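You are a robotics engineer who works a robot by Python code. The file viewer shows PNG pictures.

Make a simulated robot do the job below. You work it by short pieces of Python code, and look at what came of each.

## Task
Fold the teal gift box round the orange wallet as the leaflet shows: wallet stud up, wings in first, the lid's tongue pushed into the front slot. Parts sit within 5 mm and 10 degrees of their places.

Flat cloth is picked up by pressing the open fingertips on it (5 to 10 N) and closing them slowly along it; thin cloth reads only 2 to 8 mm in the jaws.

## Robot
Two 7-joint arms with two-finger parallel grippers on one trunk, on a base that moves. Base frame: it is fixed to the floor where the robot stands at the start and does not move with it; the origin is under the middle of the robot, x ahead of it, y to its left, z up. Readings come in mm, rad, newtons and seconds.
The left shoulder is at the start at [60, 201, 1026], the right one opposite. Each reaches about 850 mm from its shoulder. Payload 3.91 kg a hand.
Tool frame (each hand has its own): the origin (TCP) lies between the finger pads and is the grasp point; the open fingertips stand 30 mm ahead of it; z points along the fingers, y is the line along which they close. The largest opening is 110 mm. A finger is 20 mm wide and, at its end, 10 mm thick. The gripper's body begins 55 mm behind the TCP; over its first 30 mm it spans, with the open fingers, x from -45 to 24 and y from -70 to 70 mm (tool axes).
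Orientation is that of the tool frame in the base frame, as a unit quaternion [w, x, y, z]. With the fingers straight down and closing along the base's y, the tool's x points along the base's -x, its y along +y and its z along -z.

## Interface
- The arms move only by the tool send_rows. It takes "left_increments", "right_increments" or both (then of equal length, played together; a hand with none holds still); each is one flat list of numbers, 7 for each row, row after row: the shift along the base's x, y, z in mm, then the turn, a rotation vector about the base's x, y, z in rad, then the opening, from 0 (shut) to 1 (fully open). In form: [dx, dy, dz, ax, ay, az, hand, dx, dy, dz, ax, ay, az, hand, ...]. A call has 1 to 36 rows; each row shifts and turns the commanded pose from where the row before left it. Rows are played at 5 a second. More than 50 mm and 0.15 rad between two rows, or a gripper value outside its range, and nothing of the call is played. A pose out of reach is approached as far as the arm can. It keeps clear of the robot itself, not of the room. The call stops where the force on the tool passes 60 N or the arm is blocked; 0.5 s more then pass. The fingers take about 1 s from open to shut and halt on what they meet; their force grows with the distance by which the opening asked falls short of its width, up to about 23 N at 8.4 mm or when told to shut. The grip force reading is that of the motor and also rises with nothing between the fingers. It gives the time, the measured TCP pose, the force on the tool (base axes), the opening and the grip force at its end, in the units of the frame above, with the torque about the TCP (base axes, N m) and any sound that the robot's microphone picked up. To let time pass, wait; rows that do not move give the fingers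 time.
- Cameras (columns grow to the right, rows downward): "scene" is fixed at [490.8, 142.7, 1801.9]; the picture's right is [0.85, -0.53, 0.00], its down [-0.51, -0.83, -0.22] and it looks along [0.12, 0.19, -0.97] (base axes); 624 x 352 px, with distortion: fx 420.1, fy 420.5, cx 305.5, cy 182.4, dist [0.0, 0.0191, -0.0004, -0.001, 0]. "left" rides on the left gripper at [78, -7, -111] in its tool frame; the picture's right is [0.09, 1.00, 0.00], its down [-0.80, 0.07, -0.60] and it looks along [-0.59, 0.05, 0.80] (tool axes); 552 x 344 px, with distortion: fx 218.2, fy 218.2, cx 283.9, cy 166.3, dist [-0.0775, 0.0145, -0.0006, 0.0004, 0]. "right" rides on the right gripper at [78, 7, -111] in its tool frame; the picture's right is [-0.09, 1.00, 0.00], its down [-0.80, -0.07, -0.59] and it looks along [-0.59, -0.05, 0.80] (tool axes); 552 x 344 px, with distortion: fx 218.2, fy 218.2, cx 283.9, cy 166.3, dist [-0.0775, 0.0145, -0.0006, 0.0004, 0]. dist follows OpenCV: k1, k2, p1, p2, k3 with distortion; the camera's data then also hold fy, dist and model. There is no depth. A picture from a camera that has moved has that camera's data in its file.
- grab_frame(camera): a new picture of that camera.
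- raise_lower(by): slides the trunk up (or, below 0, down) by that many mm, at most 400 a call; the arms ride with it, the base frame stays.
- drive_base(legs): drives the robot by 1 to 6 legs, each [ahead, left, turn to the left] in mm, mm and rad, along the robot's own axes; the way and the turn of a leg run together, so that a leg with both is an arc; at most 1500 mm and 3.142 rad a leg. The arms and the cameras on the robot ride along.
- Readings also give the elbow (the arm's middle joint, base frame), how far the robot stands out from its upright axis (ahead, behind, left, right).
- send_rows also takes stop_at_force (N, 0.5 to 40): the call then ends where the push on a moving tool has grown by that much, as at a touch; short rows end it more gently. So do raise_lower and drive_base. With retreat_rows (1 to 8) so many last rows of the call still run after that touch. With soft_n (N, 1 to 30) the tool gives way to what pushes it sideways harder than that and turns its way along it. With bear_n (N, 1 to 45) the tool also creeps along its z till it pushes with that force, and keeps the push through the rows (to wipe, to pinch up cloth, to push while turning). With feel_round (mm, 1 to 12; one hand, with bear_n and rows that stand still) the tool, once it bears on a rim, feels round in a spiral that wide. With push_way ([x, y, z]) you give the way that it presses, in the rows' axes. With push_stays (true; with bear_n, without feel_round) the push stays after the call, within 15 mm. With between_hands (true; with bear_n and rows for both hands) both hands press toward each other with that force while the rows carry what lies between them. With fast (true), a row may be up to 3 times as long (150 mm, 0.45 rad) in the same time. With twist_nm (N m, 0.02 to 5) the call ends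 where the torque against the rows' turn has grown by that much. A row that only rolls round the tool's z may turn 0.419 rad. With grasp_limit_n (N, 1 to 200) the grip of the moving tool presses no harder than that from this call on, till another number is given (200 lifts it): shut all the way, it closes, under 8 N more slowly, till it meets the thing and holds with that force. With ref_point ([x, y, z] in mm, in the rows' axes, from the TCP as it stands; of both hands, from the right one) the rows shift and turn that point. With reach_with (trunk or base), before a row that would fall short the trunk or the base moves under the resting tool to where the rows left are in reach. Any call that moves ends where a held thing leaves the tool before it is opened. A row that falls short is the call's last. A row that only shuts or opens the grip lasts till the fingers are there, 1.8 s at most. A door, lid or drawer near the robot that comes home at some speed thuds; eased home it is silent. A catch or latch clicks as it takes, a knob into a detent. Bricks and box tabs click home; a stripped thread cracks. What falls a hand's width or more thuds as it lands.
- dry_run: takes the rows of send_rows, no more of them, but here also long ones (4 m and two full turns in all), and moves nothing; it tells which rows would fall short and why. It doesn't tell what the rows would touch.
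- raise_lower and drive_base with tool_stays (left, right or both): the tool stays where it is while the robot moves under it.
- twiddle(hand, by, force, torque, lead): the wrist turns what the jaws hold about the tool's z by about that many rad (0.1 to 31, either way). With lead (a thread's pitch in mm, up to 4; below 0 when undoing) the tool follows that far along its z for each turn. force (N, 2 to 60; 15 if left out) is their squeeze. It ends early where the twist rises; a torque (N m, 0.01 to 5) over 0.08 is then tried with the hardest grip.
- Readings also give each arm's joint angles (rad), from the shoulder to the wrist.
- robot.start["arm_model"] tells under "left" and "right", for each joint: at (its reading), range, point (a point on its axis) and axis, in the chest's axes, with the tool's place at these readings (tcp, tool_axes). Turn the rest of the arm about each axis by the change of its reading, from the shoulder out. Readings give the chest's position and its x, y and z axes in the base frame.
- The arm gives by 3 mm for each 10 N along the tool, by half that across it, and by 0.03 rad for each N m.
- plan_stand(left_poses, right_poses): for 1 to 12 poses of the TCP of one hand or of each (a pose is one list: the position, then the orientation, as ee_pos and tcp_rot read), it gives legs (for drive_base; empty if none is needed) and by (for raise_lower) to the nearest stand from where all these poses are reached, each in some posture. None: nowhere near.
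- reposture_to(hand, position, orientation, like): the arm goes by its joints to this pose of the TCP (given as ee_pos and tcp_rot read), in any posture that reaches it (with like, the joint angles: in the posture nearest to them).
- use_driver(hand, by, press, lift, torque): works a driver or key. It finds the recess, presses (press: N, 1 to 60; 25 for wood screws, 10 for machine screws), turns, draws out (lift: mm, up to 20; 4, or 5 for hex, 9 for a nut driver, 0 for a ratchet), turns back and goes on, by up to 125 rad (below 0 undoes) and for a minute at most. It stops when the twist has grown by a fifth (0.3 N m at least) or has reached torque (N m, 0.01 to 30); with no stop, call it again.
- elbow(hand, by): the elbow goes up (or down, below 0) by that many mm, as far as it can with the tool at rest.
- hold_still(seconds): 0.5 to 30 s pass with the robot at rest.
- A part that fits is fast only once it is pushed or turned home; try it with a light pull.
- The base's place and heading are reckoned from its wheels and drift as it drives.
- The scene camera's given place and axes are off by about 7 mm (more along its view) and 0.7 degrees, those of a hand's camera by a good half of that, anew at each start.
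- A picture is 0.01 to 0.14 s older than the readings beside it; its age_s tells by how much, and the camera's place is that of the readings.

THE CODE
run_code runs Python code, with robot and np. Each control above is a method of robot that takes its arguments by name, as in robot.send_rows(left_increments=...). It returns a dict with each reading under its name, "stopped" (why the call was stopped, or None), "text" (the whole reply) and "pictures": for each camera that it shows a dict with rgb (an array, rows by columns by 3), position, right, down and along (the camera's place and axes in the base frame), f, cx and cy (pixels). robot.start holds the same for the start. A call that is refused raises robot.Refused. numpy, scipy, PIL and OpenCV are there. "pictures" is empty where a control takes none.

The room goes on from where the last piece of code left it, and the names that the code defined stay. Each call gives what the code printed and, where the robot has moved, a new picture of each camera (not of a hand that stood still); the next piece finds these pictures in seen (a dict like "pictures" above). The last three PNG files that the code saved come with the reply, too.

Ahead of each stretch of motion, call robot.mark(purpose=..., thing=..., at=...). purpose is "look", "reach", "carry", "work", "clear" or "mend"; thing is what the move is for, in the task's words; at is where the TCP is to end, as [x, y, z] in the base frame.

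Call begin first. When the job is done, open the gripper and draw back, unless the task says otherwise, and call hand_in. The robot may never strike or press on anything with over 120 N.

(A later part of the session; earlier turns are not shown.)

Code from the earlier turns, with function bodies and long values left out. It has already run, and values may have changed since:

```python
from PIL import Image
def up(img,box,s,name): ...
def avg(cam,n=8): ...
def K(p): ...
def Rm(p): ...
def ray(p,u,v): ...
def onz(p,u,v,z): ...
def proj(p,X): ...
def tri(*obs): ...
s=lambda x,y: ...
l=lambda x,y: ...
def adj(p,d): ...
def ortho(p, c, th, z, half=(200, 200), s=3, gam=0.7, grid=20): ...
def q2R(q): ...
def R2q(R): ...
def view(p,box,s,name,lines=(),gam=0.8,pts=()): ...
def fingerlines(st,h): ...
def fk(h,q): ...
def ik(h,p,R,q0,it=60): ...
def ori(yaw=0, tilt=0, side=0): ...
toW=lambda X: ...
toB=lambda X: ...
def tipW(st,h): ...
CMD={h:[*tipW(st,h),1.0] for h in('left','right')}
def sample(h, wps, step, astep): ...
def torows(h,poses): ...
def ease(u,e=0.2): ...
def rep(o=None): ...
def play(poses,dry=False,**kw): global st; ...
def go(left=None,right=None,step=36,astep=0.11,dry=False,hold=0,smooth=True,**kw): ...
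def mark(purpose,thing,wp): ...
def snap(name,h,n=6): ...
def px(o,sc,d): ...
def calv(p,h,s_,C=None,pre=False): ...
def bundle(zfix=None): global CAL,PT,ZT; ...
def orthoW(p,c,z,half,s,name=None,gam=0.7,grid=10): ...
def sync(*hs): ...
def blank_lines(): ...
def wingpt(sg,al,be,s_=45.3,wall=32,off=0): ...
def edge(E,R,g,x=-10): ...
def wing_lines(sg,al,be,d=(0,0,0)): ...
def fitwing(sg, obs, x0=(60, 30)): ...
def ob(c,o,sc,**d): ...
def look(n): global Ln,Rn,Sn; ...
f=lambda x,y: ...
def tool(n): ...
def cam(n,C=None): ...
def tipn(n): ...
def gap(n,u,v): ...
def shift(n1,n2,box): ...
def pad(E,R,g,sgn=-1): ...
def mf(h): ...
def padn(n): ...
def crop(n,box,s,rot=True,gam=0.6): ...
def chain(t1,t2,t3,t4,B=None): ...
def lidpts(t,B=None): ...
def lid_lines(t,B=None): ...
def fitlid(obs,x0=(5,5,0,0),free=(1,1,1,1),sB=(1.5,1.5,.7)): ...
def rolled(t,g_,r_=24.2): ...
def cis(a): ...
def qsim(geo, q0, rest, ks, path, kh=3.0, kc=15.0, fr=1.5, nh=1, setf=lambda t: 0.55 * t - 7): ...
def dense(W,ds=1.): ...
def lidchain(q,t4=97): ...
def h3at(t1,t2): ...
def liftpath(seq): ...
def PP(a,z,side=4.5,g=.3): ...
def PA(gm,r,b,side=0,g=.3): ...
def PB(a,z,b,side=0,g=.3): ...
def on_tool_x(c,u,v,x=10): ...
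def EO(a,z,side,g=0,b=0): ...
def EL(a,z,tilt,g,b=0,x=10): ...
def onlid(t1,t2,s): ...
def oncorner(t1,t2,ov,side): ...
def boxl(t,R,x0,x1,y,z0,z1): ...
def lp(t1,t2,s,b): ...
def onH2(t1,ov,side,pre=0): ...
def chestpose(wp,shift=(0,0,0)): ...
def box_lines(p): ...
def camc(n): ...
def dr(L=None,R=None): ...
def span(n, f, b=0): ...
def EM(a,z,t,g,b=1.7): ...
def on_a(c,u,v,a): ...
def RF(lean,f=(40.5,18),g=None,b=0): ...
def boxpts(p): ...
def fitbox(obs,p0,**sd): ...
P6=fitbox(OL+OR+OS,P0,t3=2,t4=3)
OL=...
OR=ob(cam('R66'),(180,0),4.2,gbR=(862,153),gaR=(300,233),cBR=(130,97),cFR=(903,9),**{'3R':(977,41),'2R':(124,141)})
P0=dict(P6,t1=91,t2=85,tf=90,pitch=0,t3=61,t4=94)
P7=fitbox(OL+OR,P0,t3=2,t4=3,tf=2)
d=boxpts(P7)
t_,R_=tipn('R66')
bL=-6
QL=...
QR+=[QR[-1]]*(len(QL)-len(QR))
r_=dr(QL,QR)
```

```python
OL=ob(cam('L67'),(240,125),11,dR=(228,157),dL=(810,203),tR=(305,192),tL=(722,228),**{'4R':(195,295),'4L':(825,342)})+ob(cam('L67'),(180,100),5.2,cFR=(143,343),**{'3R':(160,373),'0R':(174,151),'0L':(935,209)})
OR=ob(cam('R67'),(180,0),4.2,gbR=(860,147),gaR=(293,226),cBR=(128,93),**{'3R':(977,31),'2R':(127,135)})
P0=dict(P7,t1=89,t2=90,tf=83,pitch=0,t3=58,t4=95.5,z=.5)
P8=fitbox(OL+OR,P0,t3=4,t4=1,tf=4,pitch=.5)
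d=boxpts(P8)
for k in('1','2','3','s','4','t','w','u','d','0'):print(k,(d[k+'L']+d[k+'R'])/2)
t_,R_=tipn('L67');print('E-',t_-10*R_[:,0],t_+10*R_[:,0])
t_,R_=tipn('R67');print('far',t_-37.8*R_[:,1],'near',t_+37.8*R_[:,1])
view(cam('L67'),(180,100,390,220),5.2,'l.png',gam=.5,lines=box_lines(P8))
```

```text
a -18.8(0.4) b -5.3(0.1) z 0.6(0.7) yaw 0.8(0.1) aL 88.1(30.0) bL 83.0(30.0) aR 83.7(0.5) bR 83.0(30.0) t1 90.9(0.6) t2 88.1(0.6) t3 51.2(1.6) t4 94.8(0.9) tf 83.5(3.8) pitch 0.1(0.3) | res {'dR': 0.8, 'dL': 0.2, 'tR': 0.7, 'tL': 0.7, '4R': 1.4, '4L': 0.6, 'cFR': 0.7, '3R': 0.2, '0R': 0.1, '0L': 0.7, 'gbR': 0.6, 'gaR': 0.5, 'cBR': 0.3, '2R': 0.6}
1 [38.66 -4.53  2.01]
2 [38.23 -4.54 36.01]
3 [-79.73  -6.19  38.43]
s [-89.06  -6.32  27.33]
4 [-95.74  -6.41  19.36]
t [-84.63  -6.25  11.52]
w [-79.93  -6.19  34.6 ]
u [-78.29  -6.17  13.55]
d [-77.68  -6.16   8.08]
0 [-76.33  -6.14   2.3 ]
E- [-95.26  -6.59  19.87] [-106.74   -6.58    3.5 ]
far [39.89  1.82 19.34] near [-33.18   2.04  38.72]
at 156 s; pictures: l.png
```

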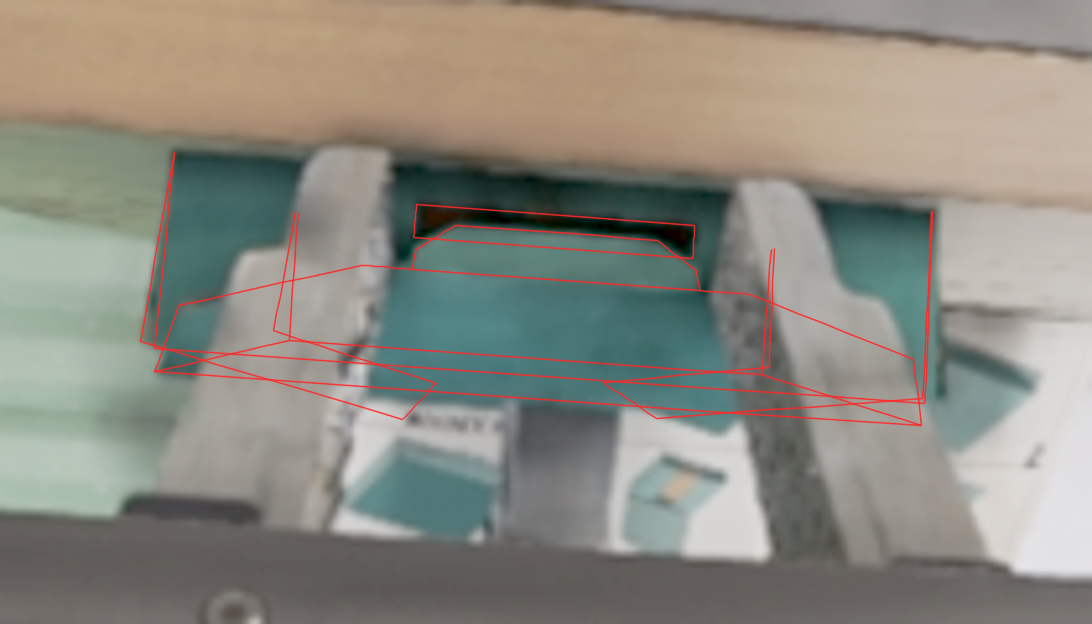

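```python
g=.44
QL=[EM(a_,z_,55,g,bL) for a_,z_ in[(-97.3,21),(-96.5,23.3),(-94.3,22.8),(-92.5,21.3),(-90.6,20),(-88.6,19),(-86.5,18.2),(-84.3,17.6),(-82.3,17.4)]]
QR=[RF(l_) for l_ in(15.3,15.3,15.3,15.2,15.1,14.9,14.4,13.8,13.4)]
r_=dr(QL,QR);print(r_)
if 'every row' in r_:
    mark('work',"push the lid's tongue into the front slot",QL[-1])
    o=play({'left':QL+[QL[-1]]*2,'right':QR+[QR[-1]]*2})
    look(68)
    view(cam('L68'),(180,100,390,220),5.2,'l.png',gam=.5)
    view(cam('R68'),(180,0,440,190),4.2,'r.png',gam=.55)
    view(cam('L68'),(240,125,335,185),11,'l2.png',gam=.5);print(mf('left'),mf('right'))
```

```text
every row is in reach
t 158.7 stopped: None | trunk 1026.3
  left tip [-89.42  -6.3    8.76] d [-1.39 -0.3  -0.45] dR [-0.09  0.54  0.01] F [-3.78 -0.44 -6.8 ] M [-0.12  0.18  0.07] w 47.8 0.0
  right tip [ 3.94  3.08 30.6 ] d [0.2  3.08 3.85] dR [ 0.09 -0.12 -0.3 ] F [ 2.89  2.38 10.3 ] M [ 0.02  0.41 -0.01] w 75.5 0.1
  > left_mean force: [-3.84, -0.75, -5.98]
  > right_mean force: [2.74, 2.23, 10.82]
  > left joints allow a turn about the tool's z of: [1.222, -4.538]
  > right joints allow a turn about the tool's z of: [2.269, -2.269]
[-3.89  0.37 -5.98] [ 3.26  1.36 10.82]
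at 159 s; pictures: scene, left, l.png, r.png, l2.png
```

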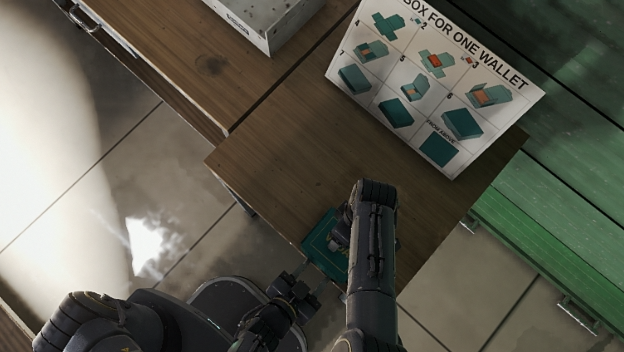

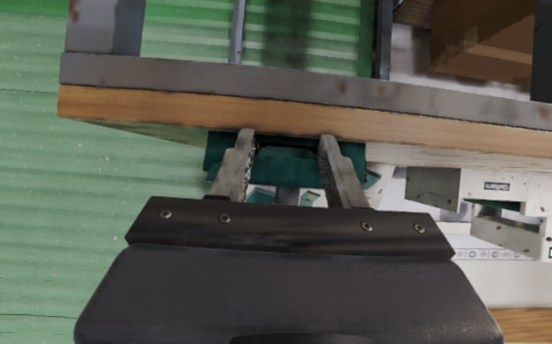

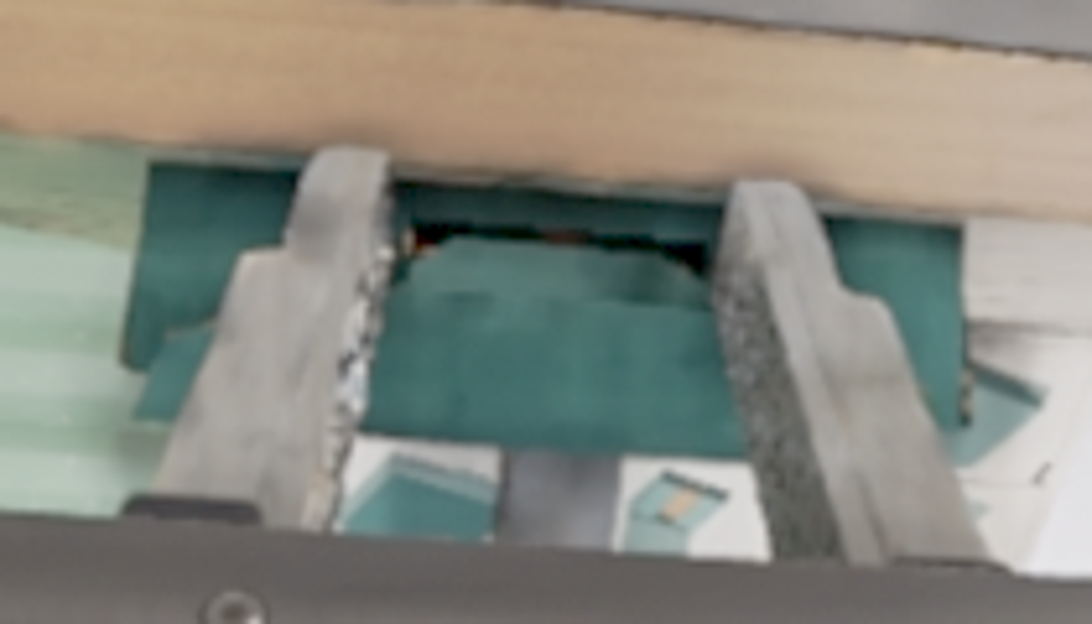

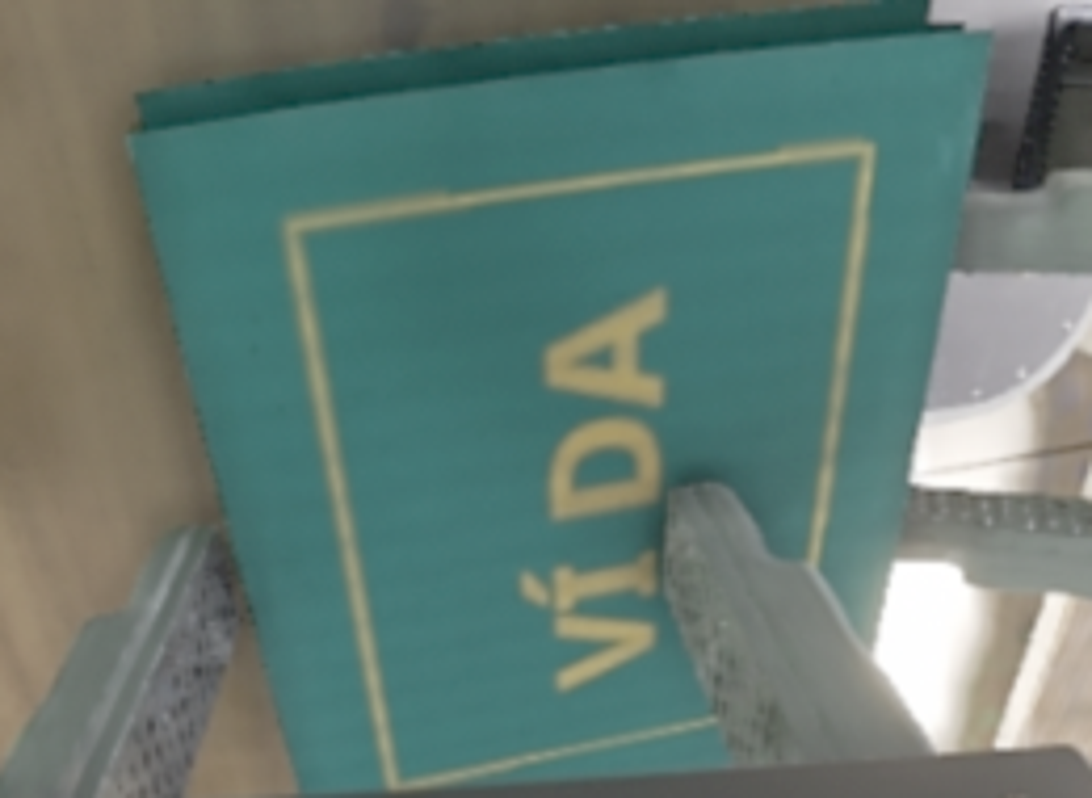

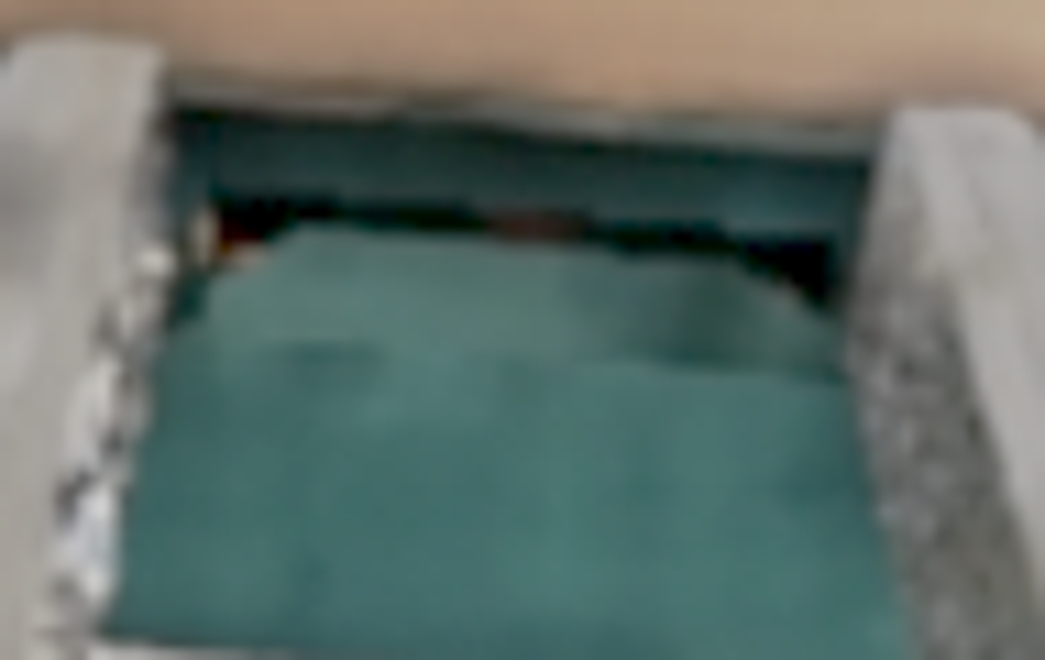

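```python
OL=ob(cam('L68'),(240,125),11,dR=(198,190),dL=(838,240),tR=(298,224),tL=(742,262),**{'4R':(190,335),'4L':(845,385)})+ob(cam('L68'),(180,100),5.2,cFR=(119,362),cFL=(970,422),sR=(168,333),**{'3R':(133,417),'0R':(149,163),'0L':(963,226)})
OR=ob(cam('R68'),(180,0),4.2,gbR=(869,147),gaR=(291,224),cBR=(137,93),**{'3R':(993,33),'2R':(130,132)})
P0=dict(P8,t1=90,t2=87,tf=83,pitch=0,t3=60,t4=95.5,z=.5)
P9=fitbox(OL+OR,P0,t3=8,t4=1,tf=4,pitch=1)
d=boxpts(P9)
for k in('1','2','3','s','4','t','w','u','d','0'):print(k,(d[k+'L']+d[k+'R'])/2)
t_,R_=tipn('L68');print('E-',t_-10*R_[:,0],t_+10*R_[:,0],'edge in tool',R_.T@(d['fR']-t_))
t_,R_=tipn('R68');print('far',t_-37.8*R_[:,1],'near',t_+37.8*R_[:,1])
view(cam('L68'),(180,100,390,220),5.2,'l.png',gam=.5,lines=box_lines(P9))
a_=view(cam('S67'),(280,225,360,305),7,None,gam=.6);b_=view(cam('S68'),(280,225,360,305),7,None,gam=.6)
a2=view(cam('S67'),(280,225,360,305),7,None,gam=.6,lines=box_lines(P8));b2=view(cam('S68'),(280,225,360,305),7,None,gam=.6,lines=box_lines(P9))
Image.fromarray(np.vstack([np.hstack([a_,b_]),np.hstack([a2,b2])])).save('s.png')
```

```text
a -19.7(0.4) b -4.9(0.1) z 0.7(0.8) yaw 0.8(0.1) aL 82.9(1.0) bL 83.0(30.0) aR 84.2(0.5) bR 83.0(30.0) t1 89.7(0.6) t2 88.6(0.6) t3 58.4(1.7) t4 92.8(0.9) tf 84.2(3.8) pitch 0.3(0.4) | res {'dR': 1.2, 'dL': 0.5, 'tR': 2.1, 'tL': 1.9, '4R': 1.2, '4L': 0.5, 'cFR': 0.6, 'cFL': 0.7, 'sR': 1.9, '3R': 1.5, '0R': 0.7, '0L': 0.0, 'gbR': 0.7, 'gaR': 0.3, 'cBR': 0.2, '2R': 0.4}
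1 [37.85 -4.11  2.12]
2 [38.18 -4.1  36.12]
3 [-79.73  -5.74  40.25]
s [-87.77  -5.85  28.18]
4 [-93.53  -5.93  19.53]
t [-81.86  -5.77  12.55]
w [-80.24  -5.75  35.03]
u [-78.92  -5.73  13.96]
d [-78.4   -5.72   8.48]
0 [-77.14  -5.7    2.68]
E- [-83.19  -6.49  16.89] [-94.82  -6.53   0.61] edge in tool [ -6.32 -28.44  -9.6 ]
far [40.67  2.47 22.08] near [-32.88   2.85  39.56]
at 159 s; pictures: l.png, s.png
```

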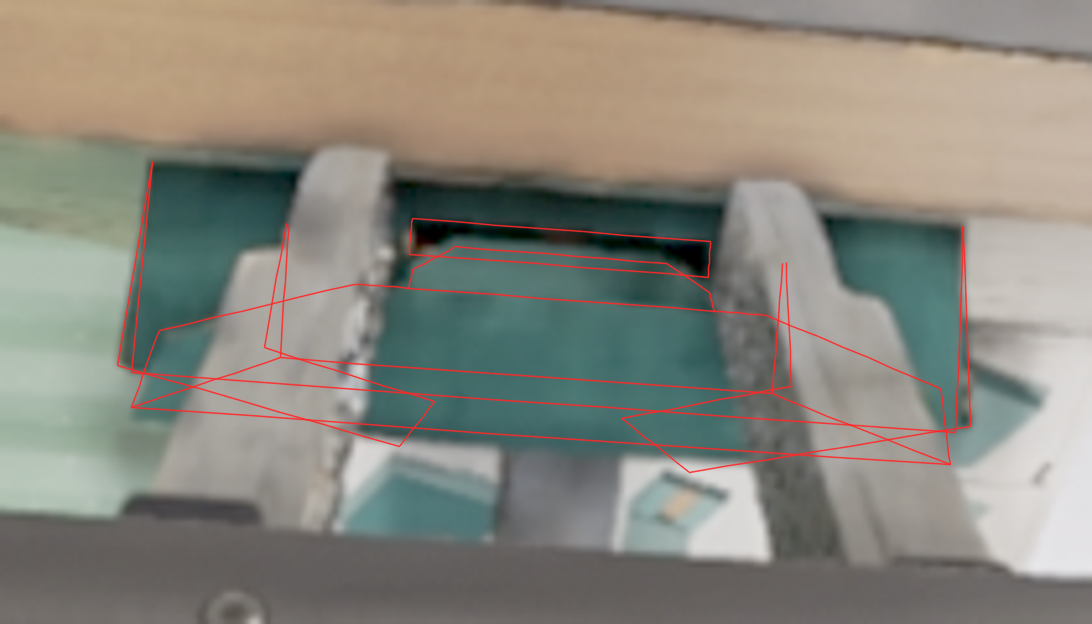

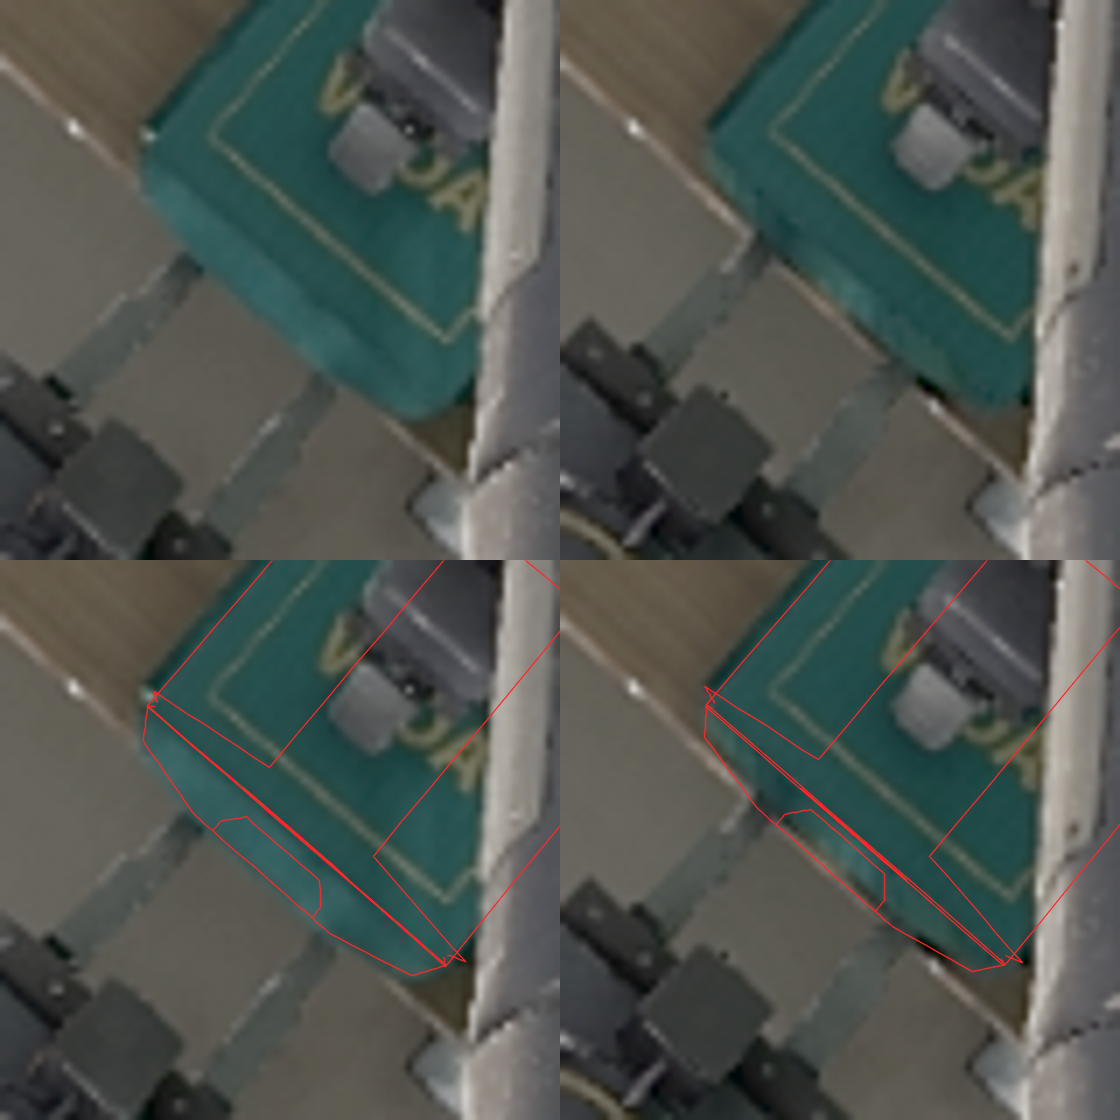

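```python
QL=[EM(a_,z_,t_,g,bL) for a_,z_,t_ in[(-83,16.3,53),(-83.7,14.8,49),(-84.1,13.7,44),(-84,13.3,40),(-83.4,13.6,40),(-82.5,14.1,40),(-81.5,14.6,40),(-80.7,14.8,40)]]
r_=dr(QL);print(r_)
if 'every row' in r_:
    mark('mend',"push the lid's tongue into the front slot",QL[-1])
    o=play({'left':QL+[QL[-1]]*2})
    look(69)
    view(cam('L69'),(180,100,390,220),5.2,'l.png',gam=.5)
    view(cam('R69'),(180,0,440,190),4.2,'r.png',gam=.55)
    view(cam('S69'),(280,195,380,305),9,'s.png',gam=.6);print(mf('left'),mf('right'))
```

```text
every row is in reach
t 160.9 stopped: None | trunk 1026.3
  left tip [-87.23  -7.18   6.95] d [ 1.13 -1.18 -1.42] dR [-0.53  0.5  -0.07] F [-3.02 -1.4  -6.3 ] M [-0.09  0.18  0.03] w 47.8 0.0
  right tip [ 3.37  2.98 30.33] d [-0.37  2.98  3.58] dR [ 0.03  0.13 -0.38] F [ 3.17  0.83 10.7 ] M [ 0.    0.36 -0.07] w 75.7 0.3
  > left_mean force: [-3.05, -1.77, -6.47]
  > right_mean force: [1.49, 1.03, 10.12]
  > left joints allow a turn about the tool's z of: [4.014, -4.538]
[-3.43 -0.83 -6.47] [ 1.72  0.56 10.12]
at 161 s; pictures: scene, left, l.png, r.png, s.png
```

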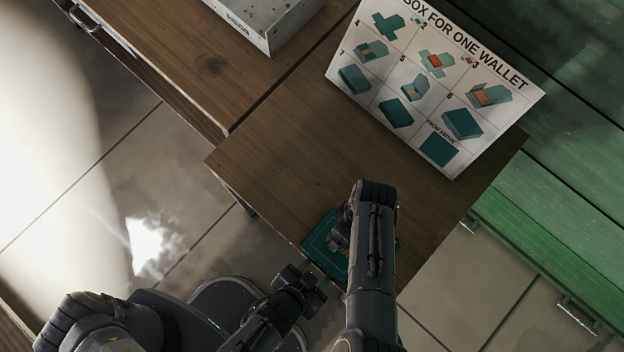

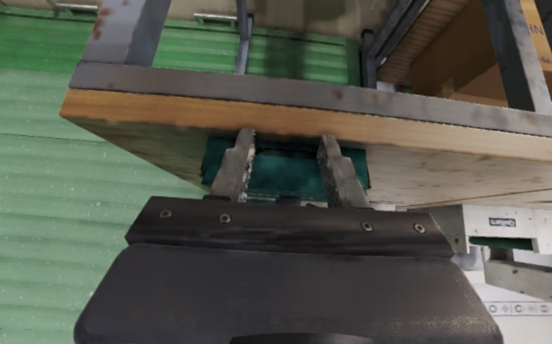

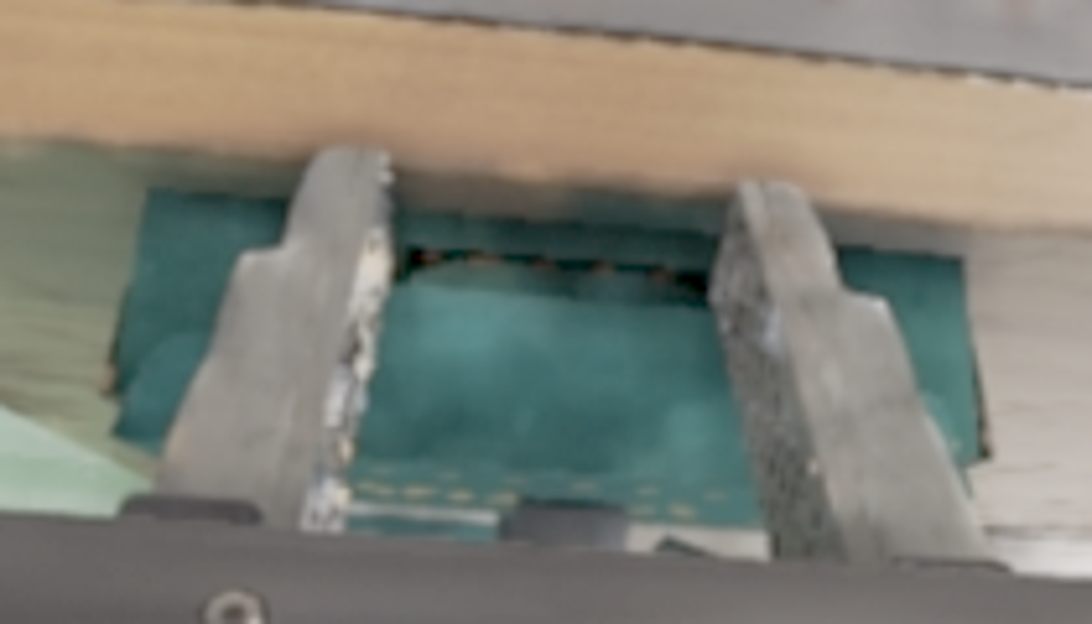

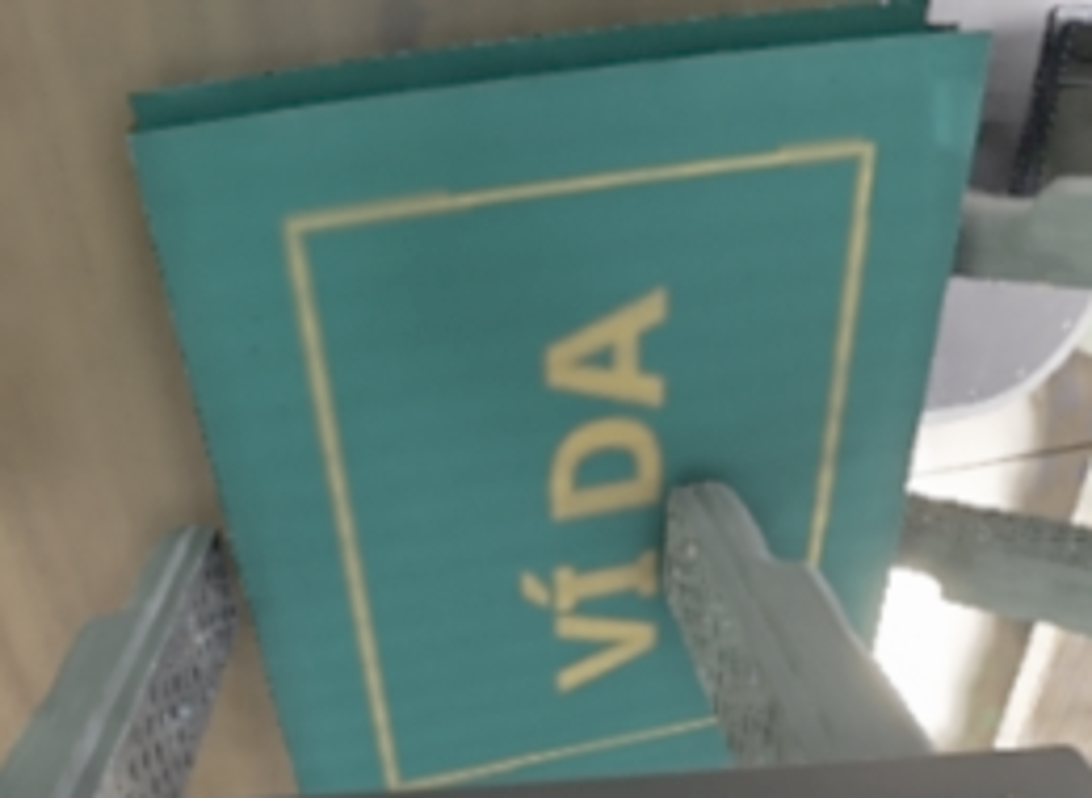

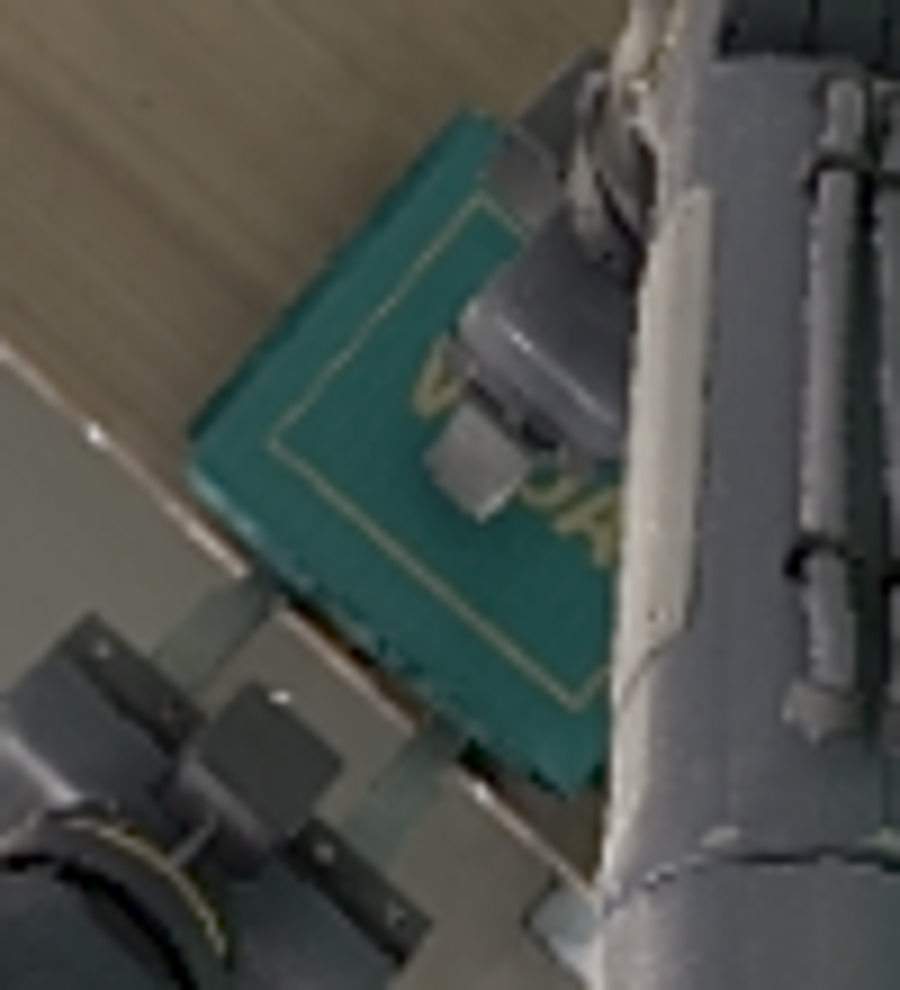

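```python
QL=[EM(a_,z_,t_,g,bL) for a_,z_,t_ in[(-81.3,13.4,38),(-81.9,11.2,34),(-82.2,9,30),(-82,7.4,27),(-81,7,27),(-79.7,7,27),(-78.4,7,27),(-77.2,7,27)]]
r_=dr(QL);print(r_)
if 'every row' in r_:
    mark('work',"push the lid's tongue into the front slot",QL[-1])
    o=play({'left':QL+[QL[-1]]*2})
    look(70)
    view(cam('L70'),(180,100,390,220),5.2,'l.png',gam=.5)
    view(cam('R70'),(180,0,440,190),4.2,'r.png',gam=.55)
    view(cam('S70'),(280,195,380,305),9,'s.png',gam=.6);print(mf('left'),mf('right'))
```

```text
every row is in reach
t 163.0 stopped: None | trunk 1026.3
  left tip [-86.33  -7.48   2.93] d [-0.22 -1.48  0.47] dR [-0.13  0.15 -0.1 ] F [-3.3  -0.59 -0.6 ] M [-0.02  0.09  0.1 ] w 47.7 0.0
  right tip [ 4.01  1.21 28.19] d [0.27 1.21 1.43] dR [-0.11 -0.26 -0.37] F [1.25 0.36 4.5 ] M [ 0.01  0.12 -0.03] w 75.6 0.1
  > left_mean force: [-3.33, -1.02, -0.59]
  > right_mean force: [1.17, 1.66, 3.99]
  > left joints allow a turn about the tool's z of: [5.061, -3.491]
  > heard: click
[-3.48 -0.03 -0.59] [1.59 1.26 3.99]
at 163 s; pictures: scene, left, l.png, r.png, s.png
```

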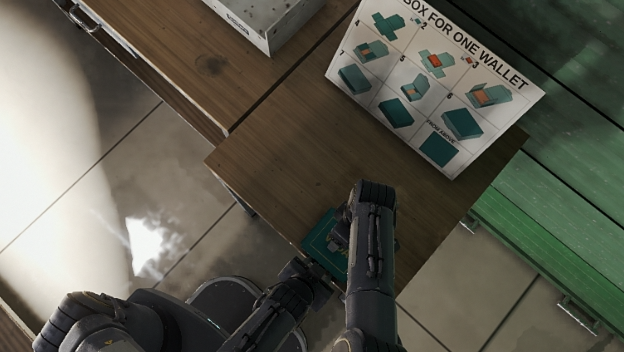

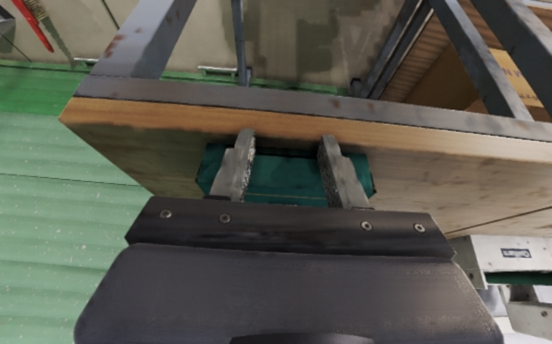

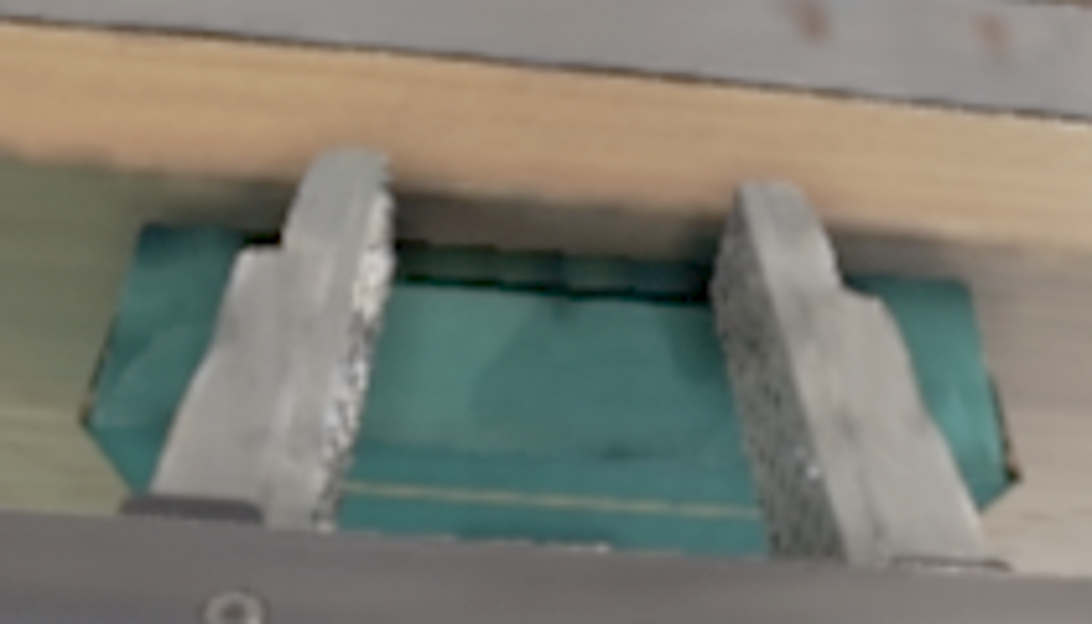

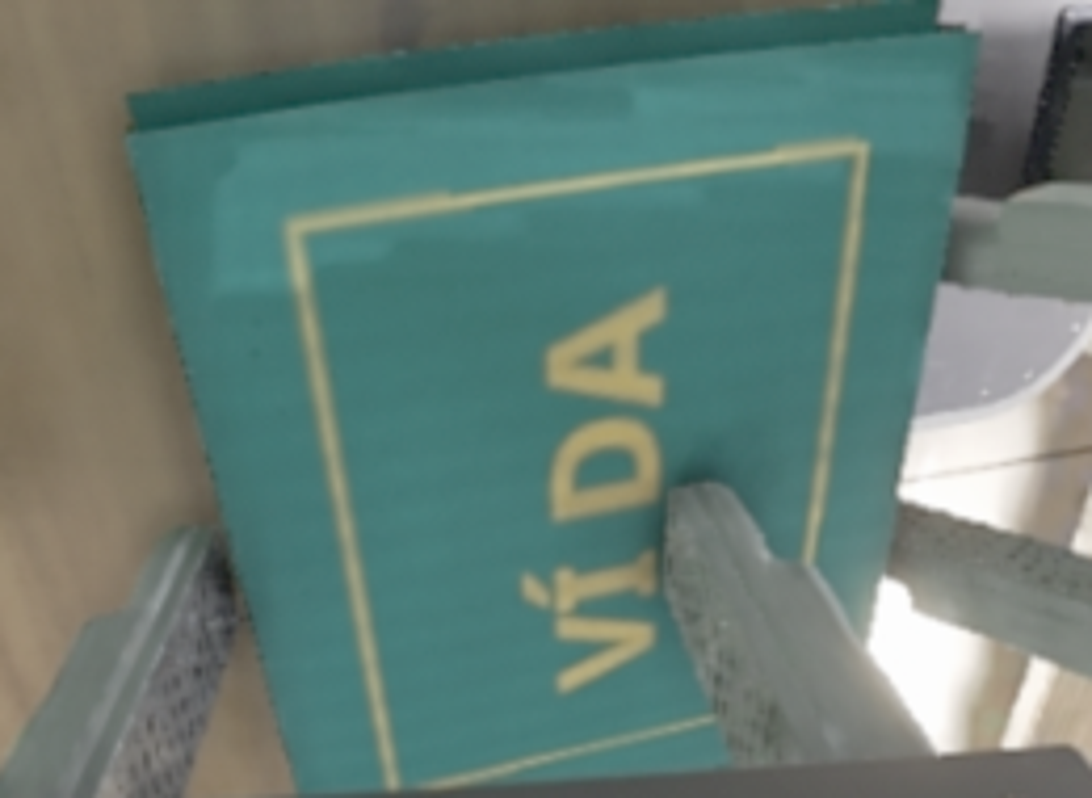

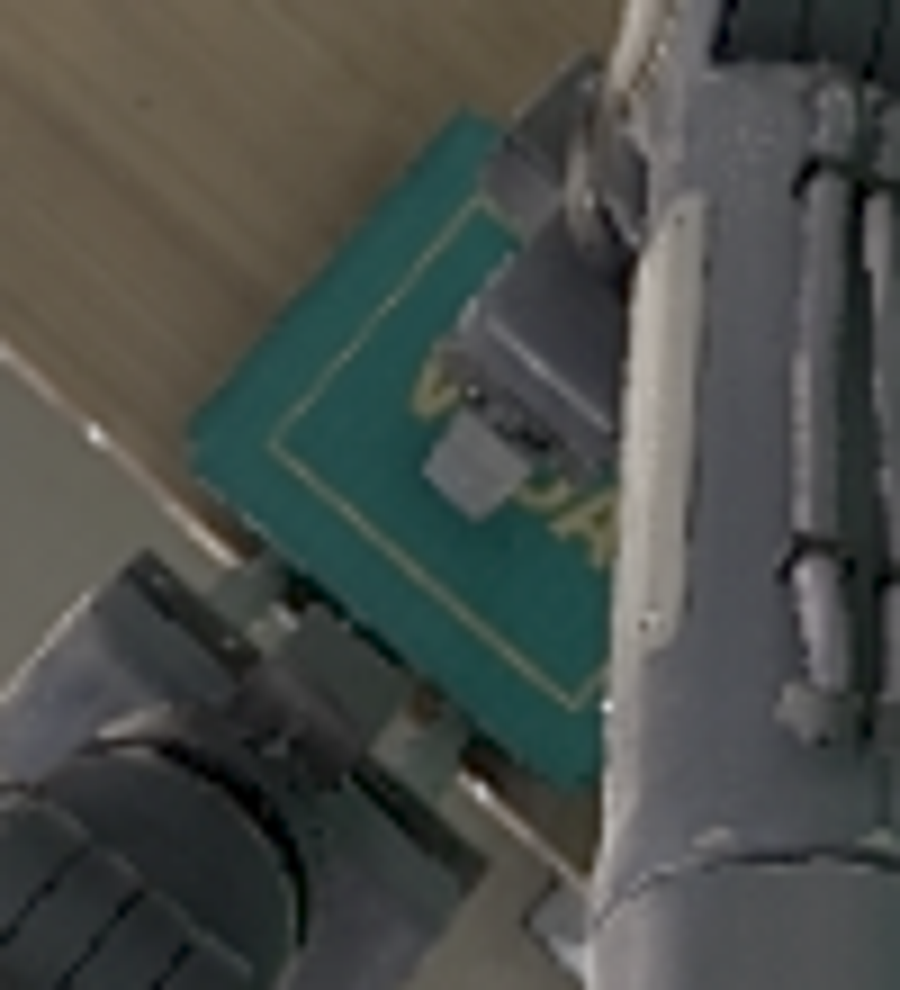

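```python
a_=view(cam('L70'),(188,135,228,205),12,None,gam=.5);b_=view(cam('L70'),(348,140,388,210),12,None,gam=.5)
Image.fromarray(np.hstack([a_,b_])).save('l2.png')
OL=ob(cam('L70'),(180,100),5.2,cFR=(83,421),cFL=(1019,478),**{'0R':(141,224),'0L':(969,281)})
OR=ob(cam('R70'),(180,0),4.2,gbR=(862,147),gaR=(293,226),cBR=(127,95),**{'3R':(980,33),'2R':(126,133)})
P0=dict(P8,t1=90,t2=90,tf=90,pitch=0,t3=90,t4=90,z=.5,aL=84,aR=84,bL=95,bR=95)
PA_=fitbox(OL+OR,P0,pitch=.3)
view(cam('L70'),(180,100,390,220),5.2,'l.png',gam=.5,lines=box_lines(PA_))
```

```text
a -18.7(0.3) b -5.8(0.1) z 0.4(0.5) yaw 0.6(0.1) aL 83.5(0.9) bL 95.0(30.0) aR 84.4(0.5) bR 95.0(30.0) t1 91.0(0.6) t2 88.9(0.6) t3 90.0(30.0) t4 90.0(30.0) tf 90.0(30.0) pitch -0.0(0.3) | res {'cFR': 0.7, 'cFL': 0.2, '0R': 1.2, '0L': 0.5, 'gbR': 0.5, 'gaR': 0.5, 'cBR': 0.4, '3R': 0.8, '2R': 0.5}
at 163 s; pictures: l2.png, l.png
```

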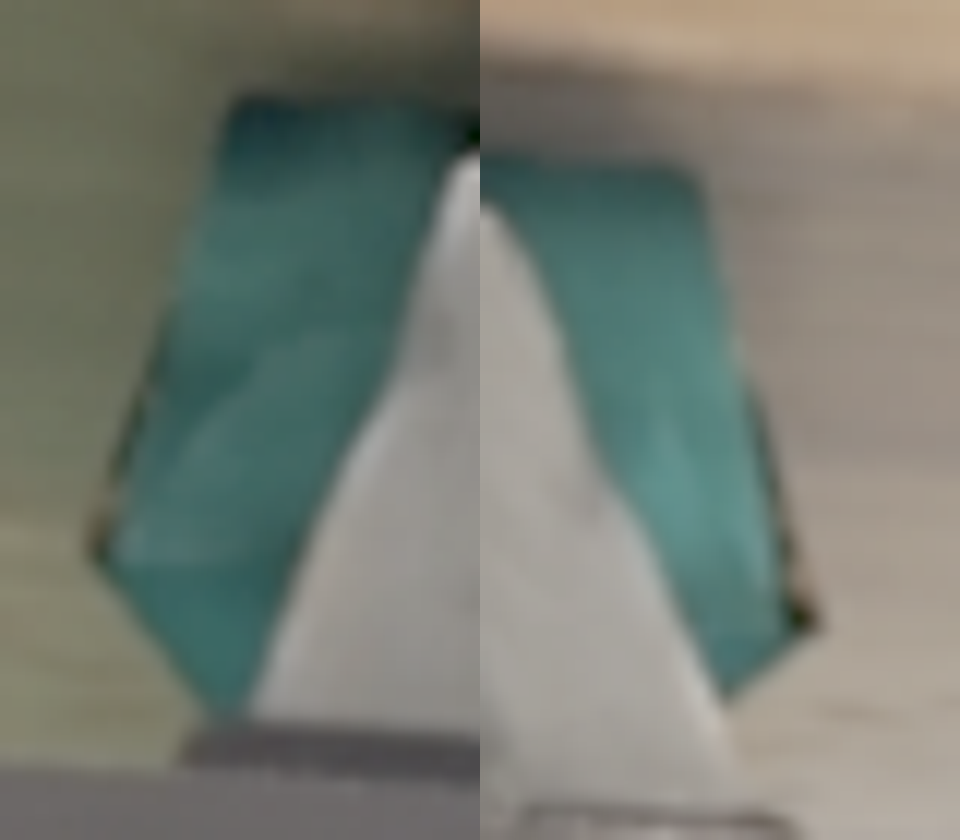

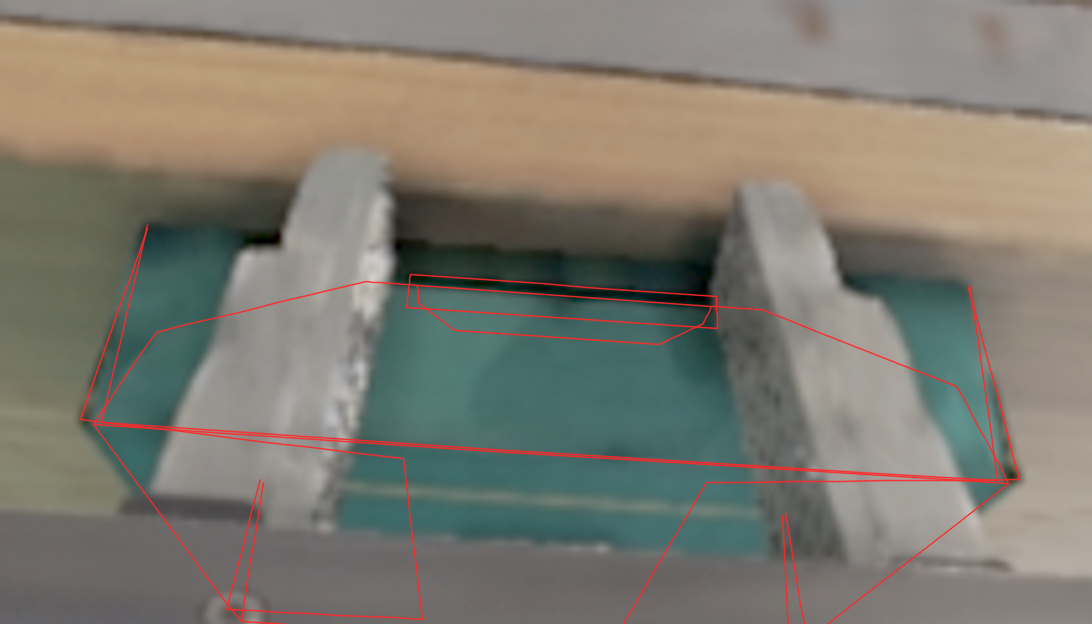

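```python
QL=[EM(a_,z_,t_,g_,bL) for a_,z_,t_,g_ in[(-80,7,27,g),(-87,8,28,g),(-98,12,31,.5),(-110,20,35,.65),(-120,28,39,.85),(-126,34,42,1),(-128,36,43,1)]]
R0_=tuple(CMD['right']);QR=[R0_]*3+[(R0_[0]+np.array([.35,0,1])*s_,R0_[1],R0_[2]) for s_ in(1,2.7,4.4,5.5)]
r_=dr(QL,QR);print(r_)
if 'every row' in r_:
    mark('clear','the teal gift box',QL[-1])
    o=play({'left':QL,'right':QR})
    look(71)
    view(cam('L71'),(200,90,370,200),6.4,'l.png',gam=.5)
    view(cam('R71'),(180,0,440,190),4.2,'r.png',gam=.55)
    view(cam('S71'),(280,195,380,305),9,'s.png',gam=.6)
```

```text
every row is in reach
t 165.5 stopped: None | trunk 1026.3
  left tip [-133.48   -6.45   30.42] d [ 1.83 -0.45  1.24] dR [-0.24  0.12 -0.16] F [-0.54 -0.05 -0.5 ] M [0.02 0.   0.04] w 109.9 0.0
  right tip [ 6.05  3.06 33.27] d [0.38 3.06 1.02] dR [-0.04 -0.35 -0.37] F [0.4 0.3 0.2] M [ 0.02 -0.02  0.02] w 75.7 0.1
  > left joints allow a turn about the tool's z of: [0.873, -4.189]
  > right joints allow a turn about the tool's z of: [3.665, -2.269]
at 166 s; pictures: scene, right, left, l.png, r.png, s.png
```

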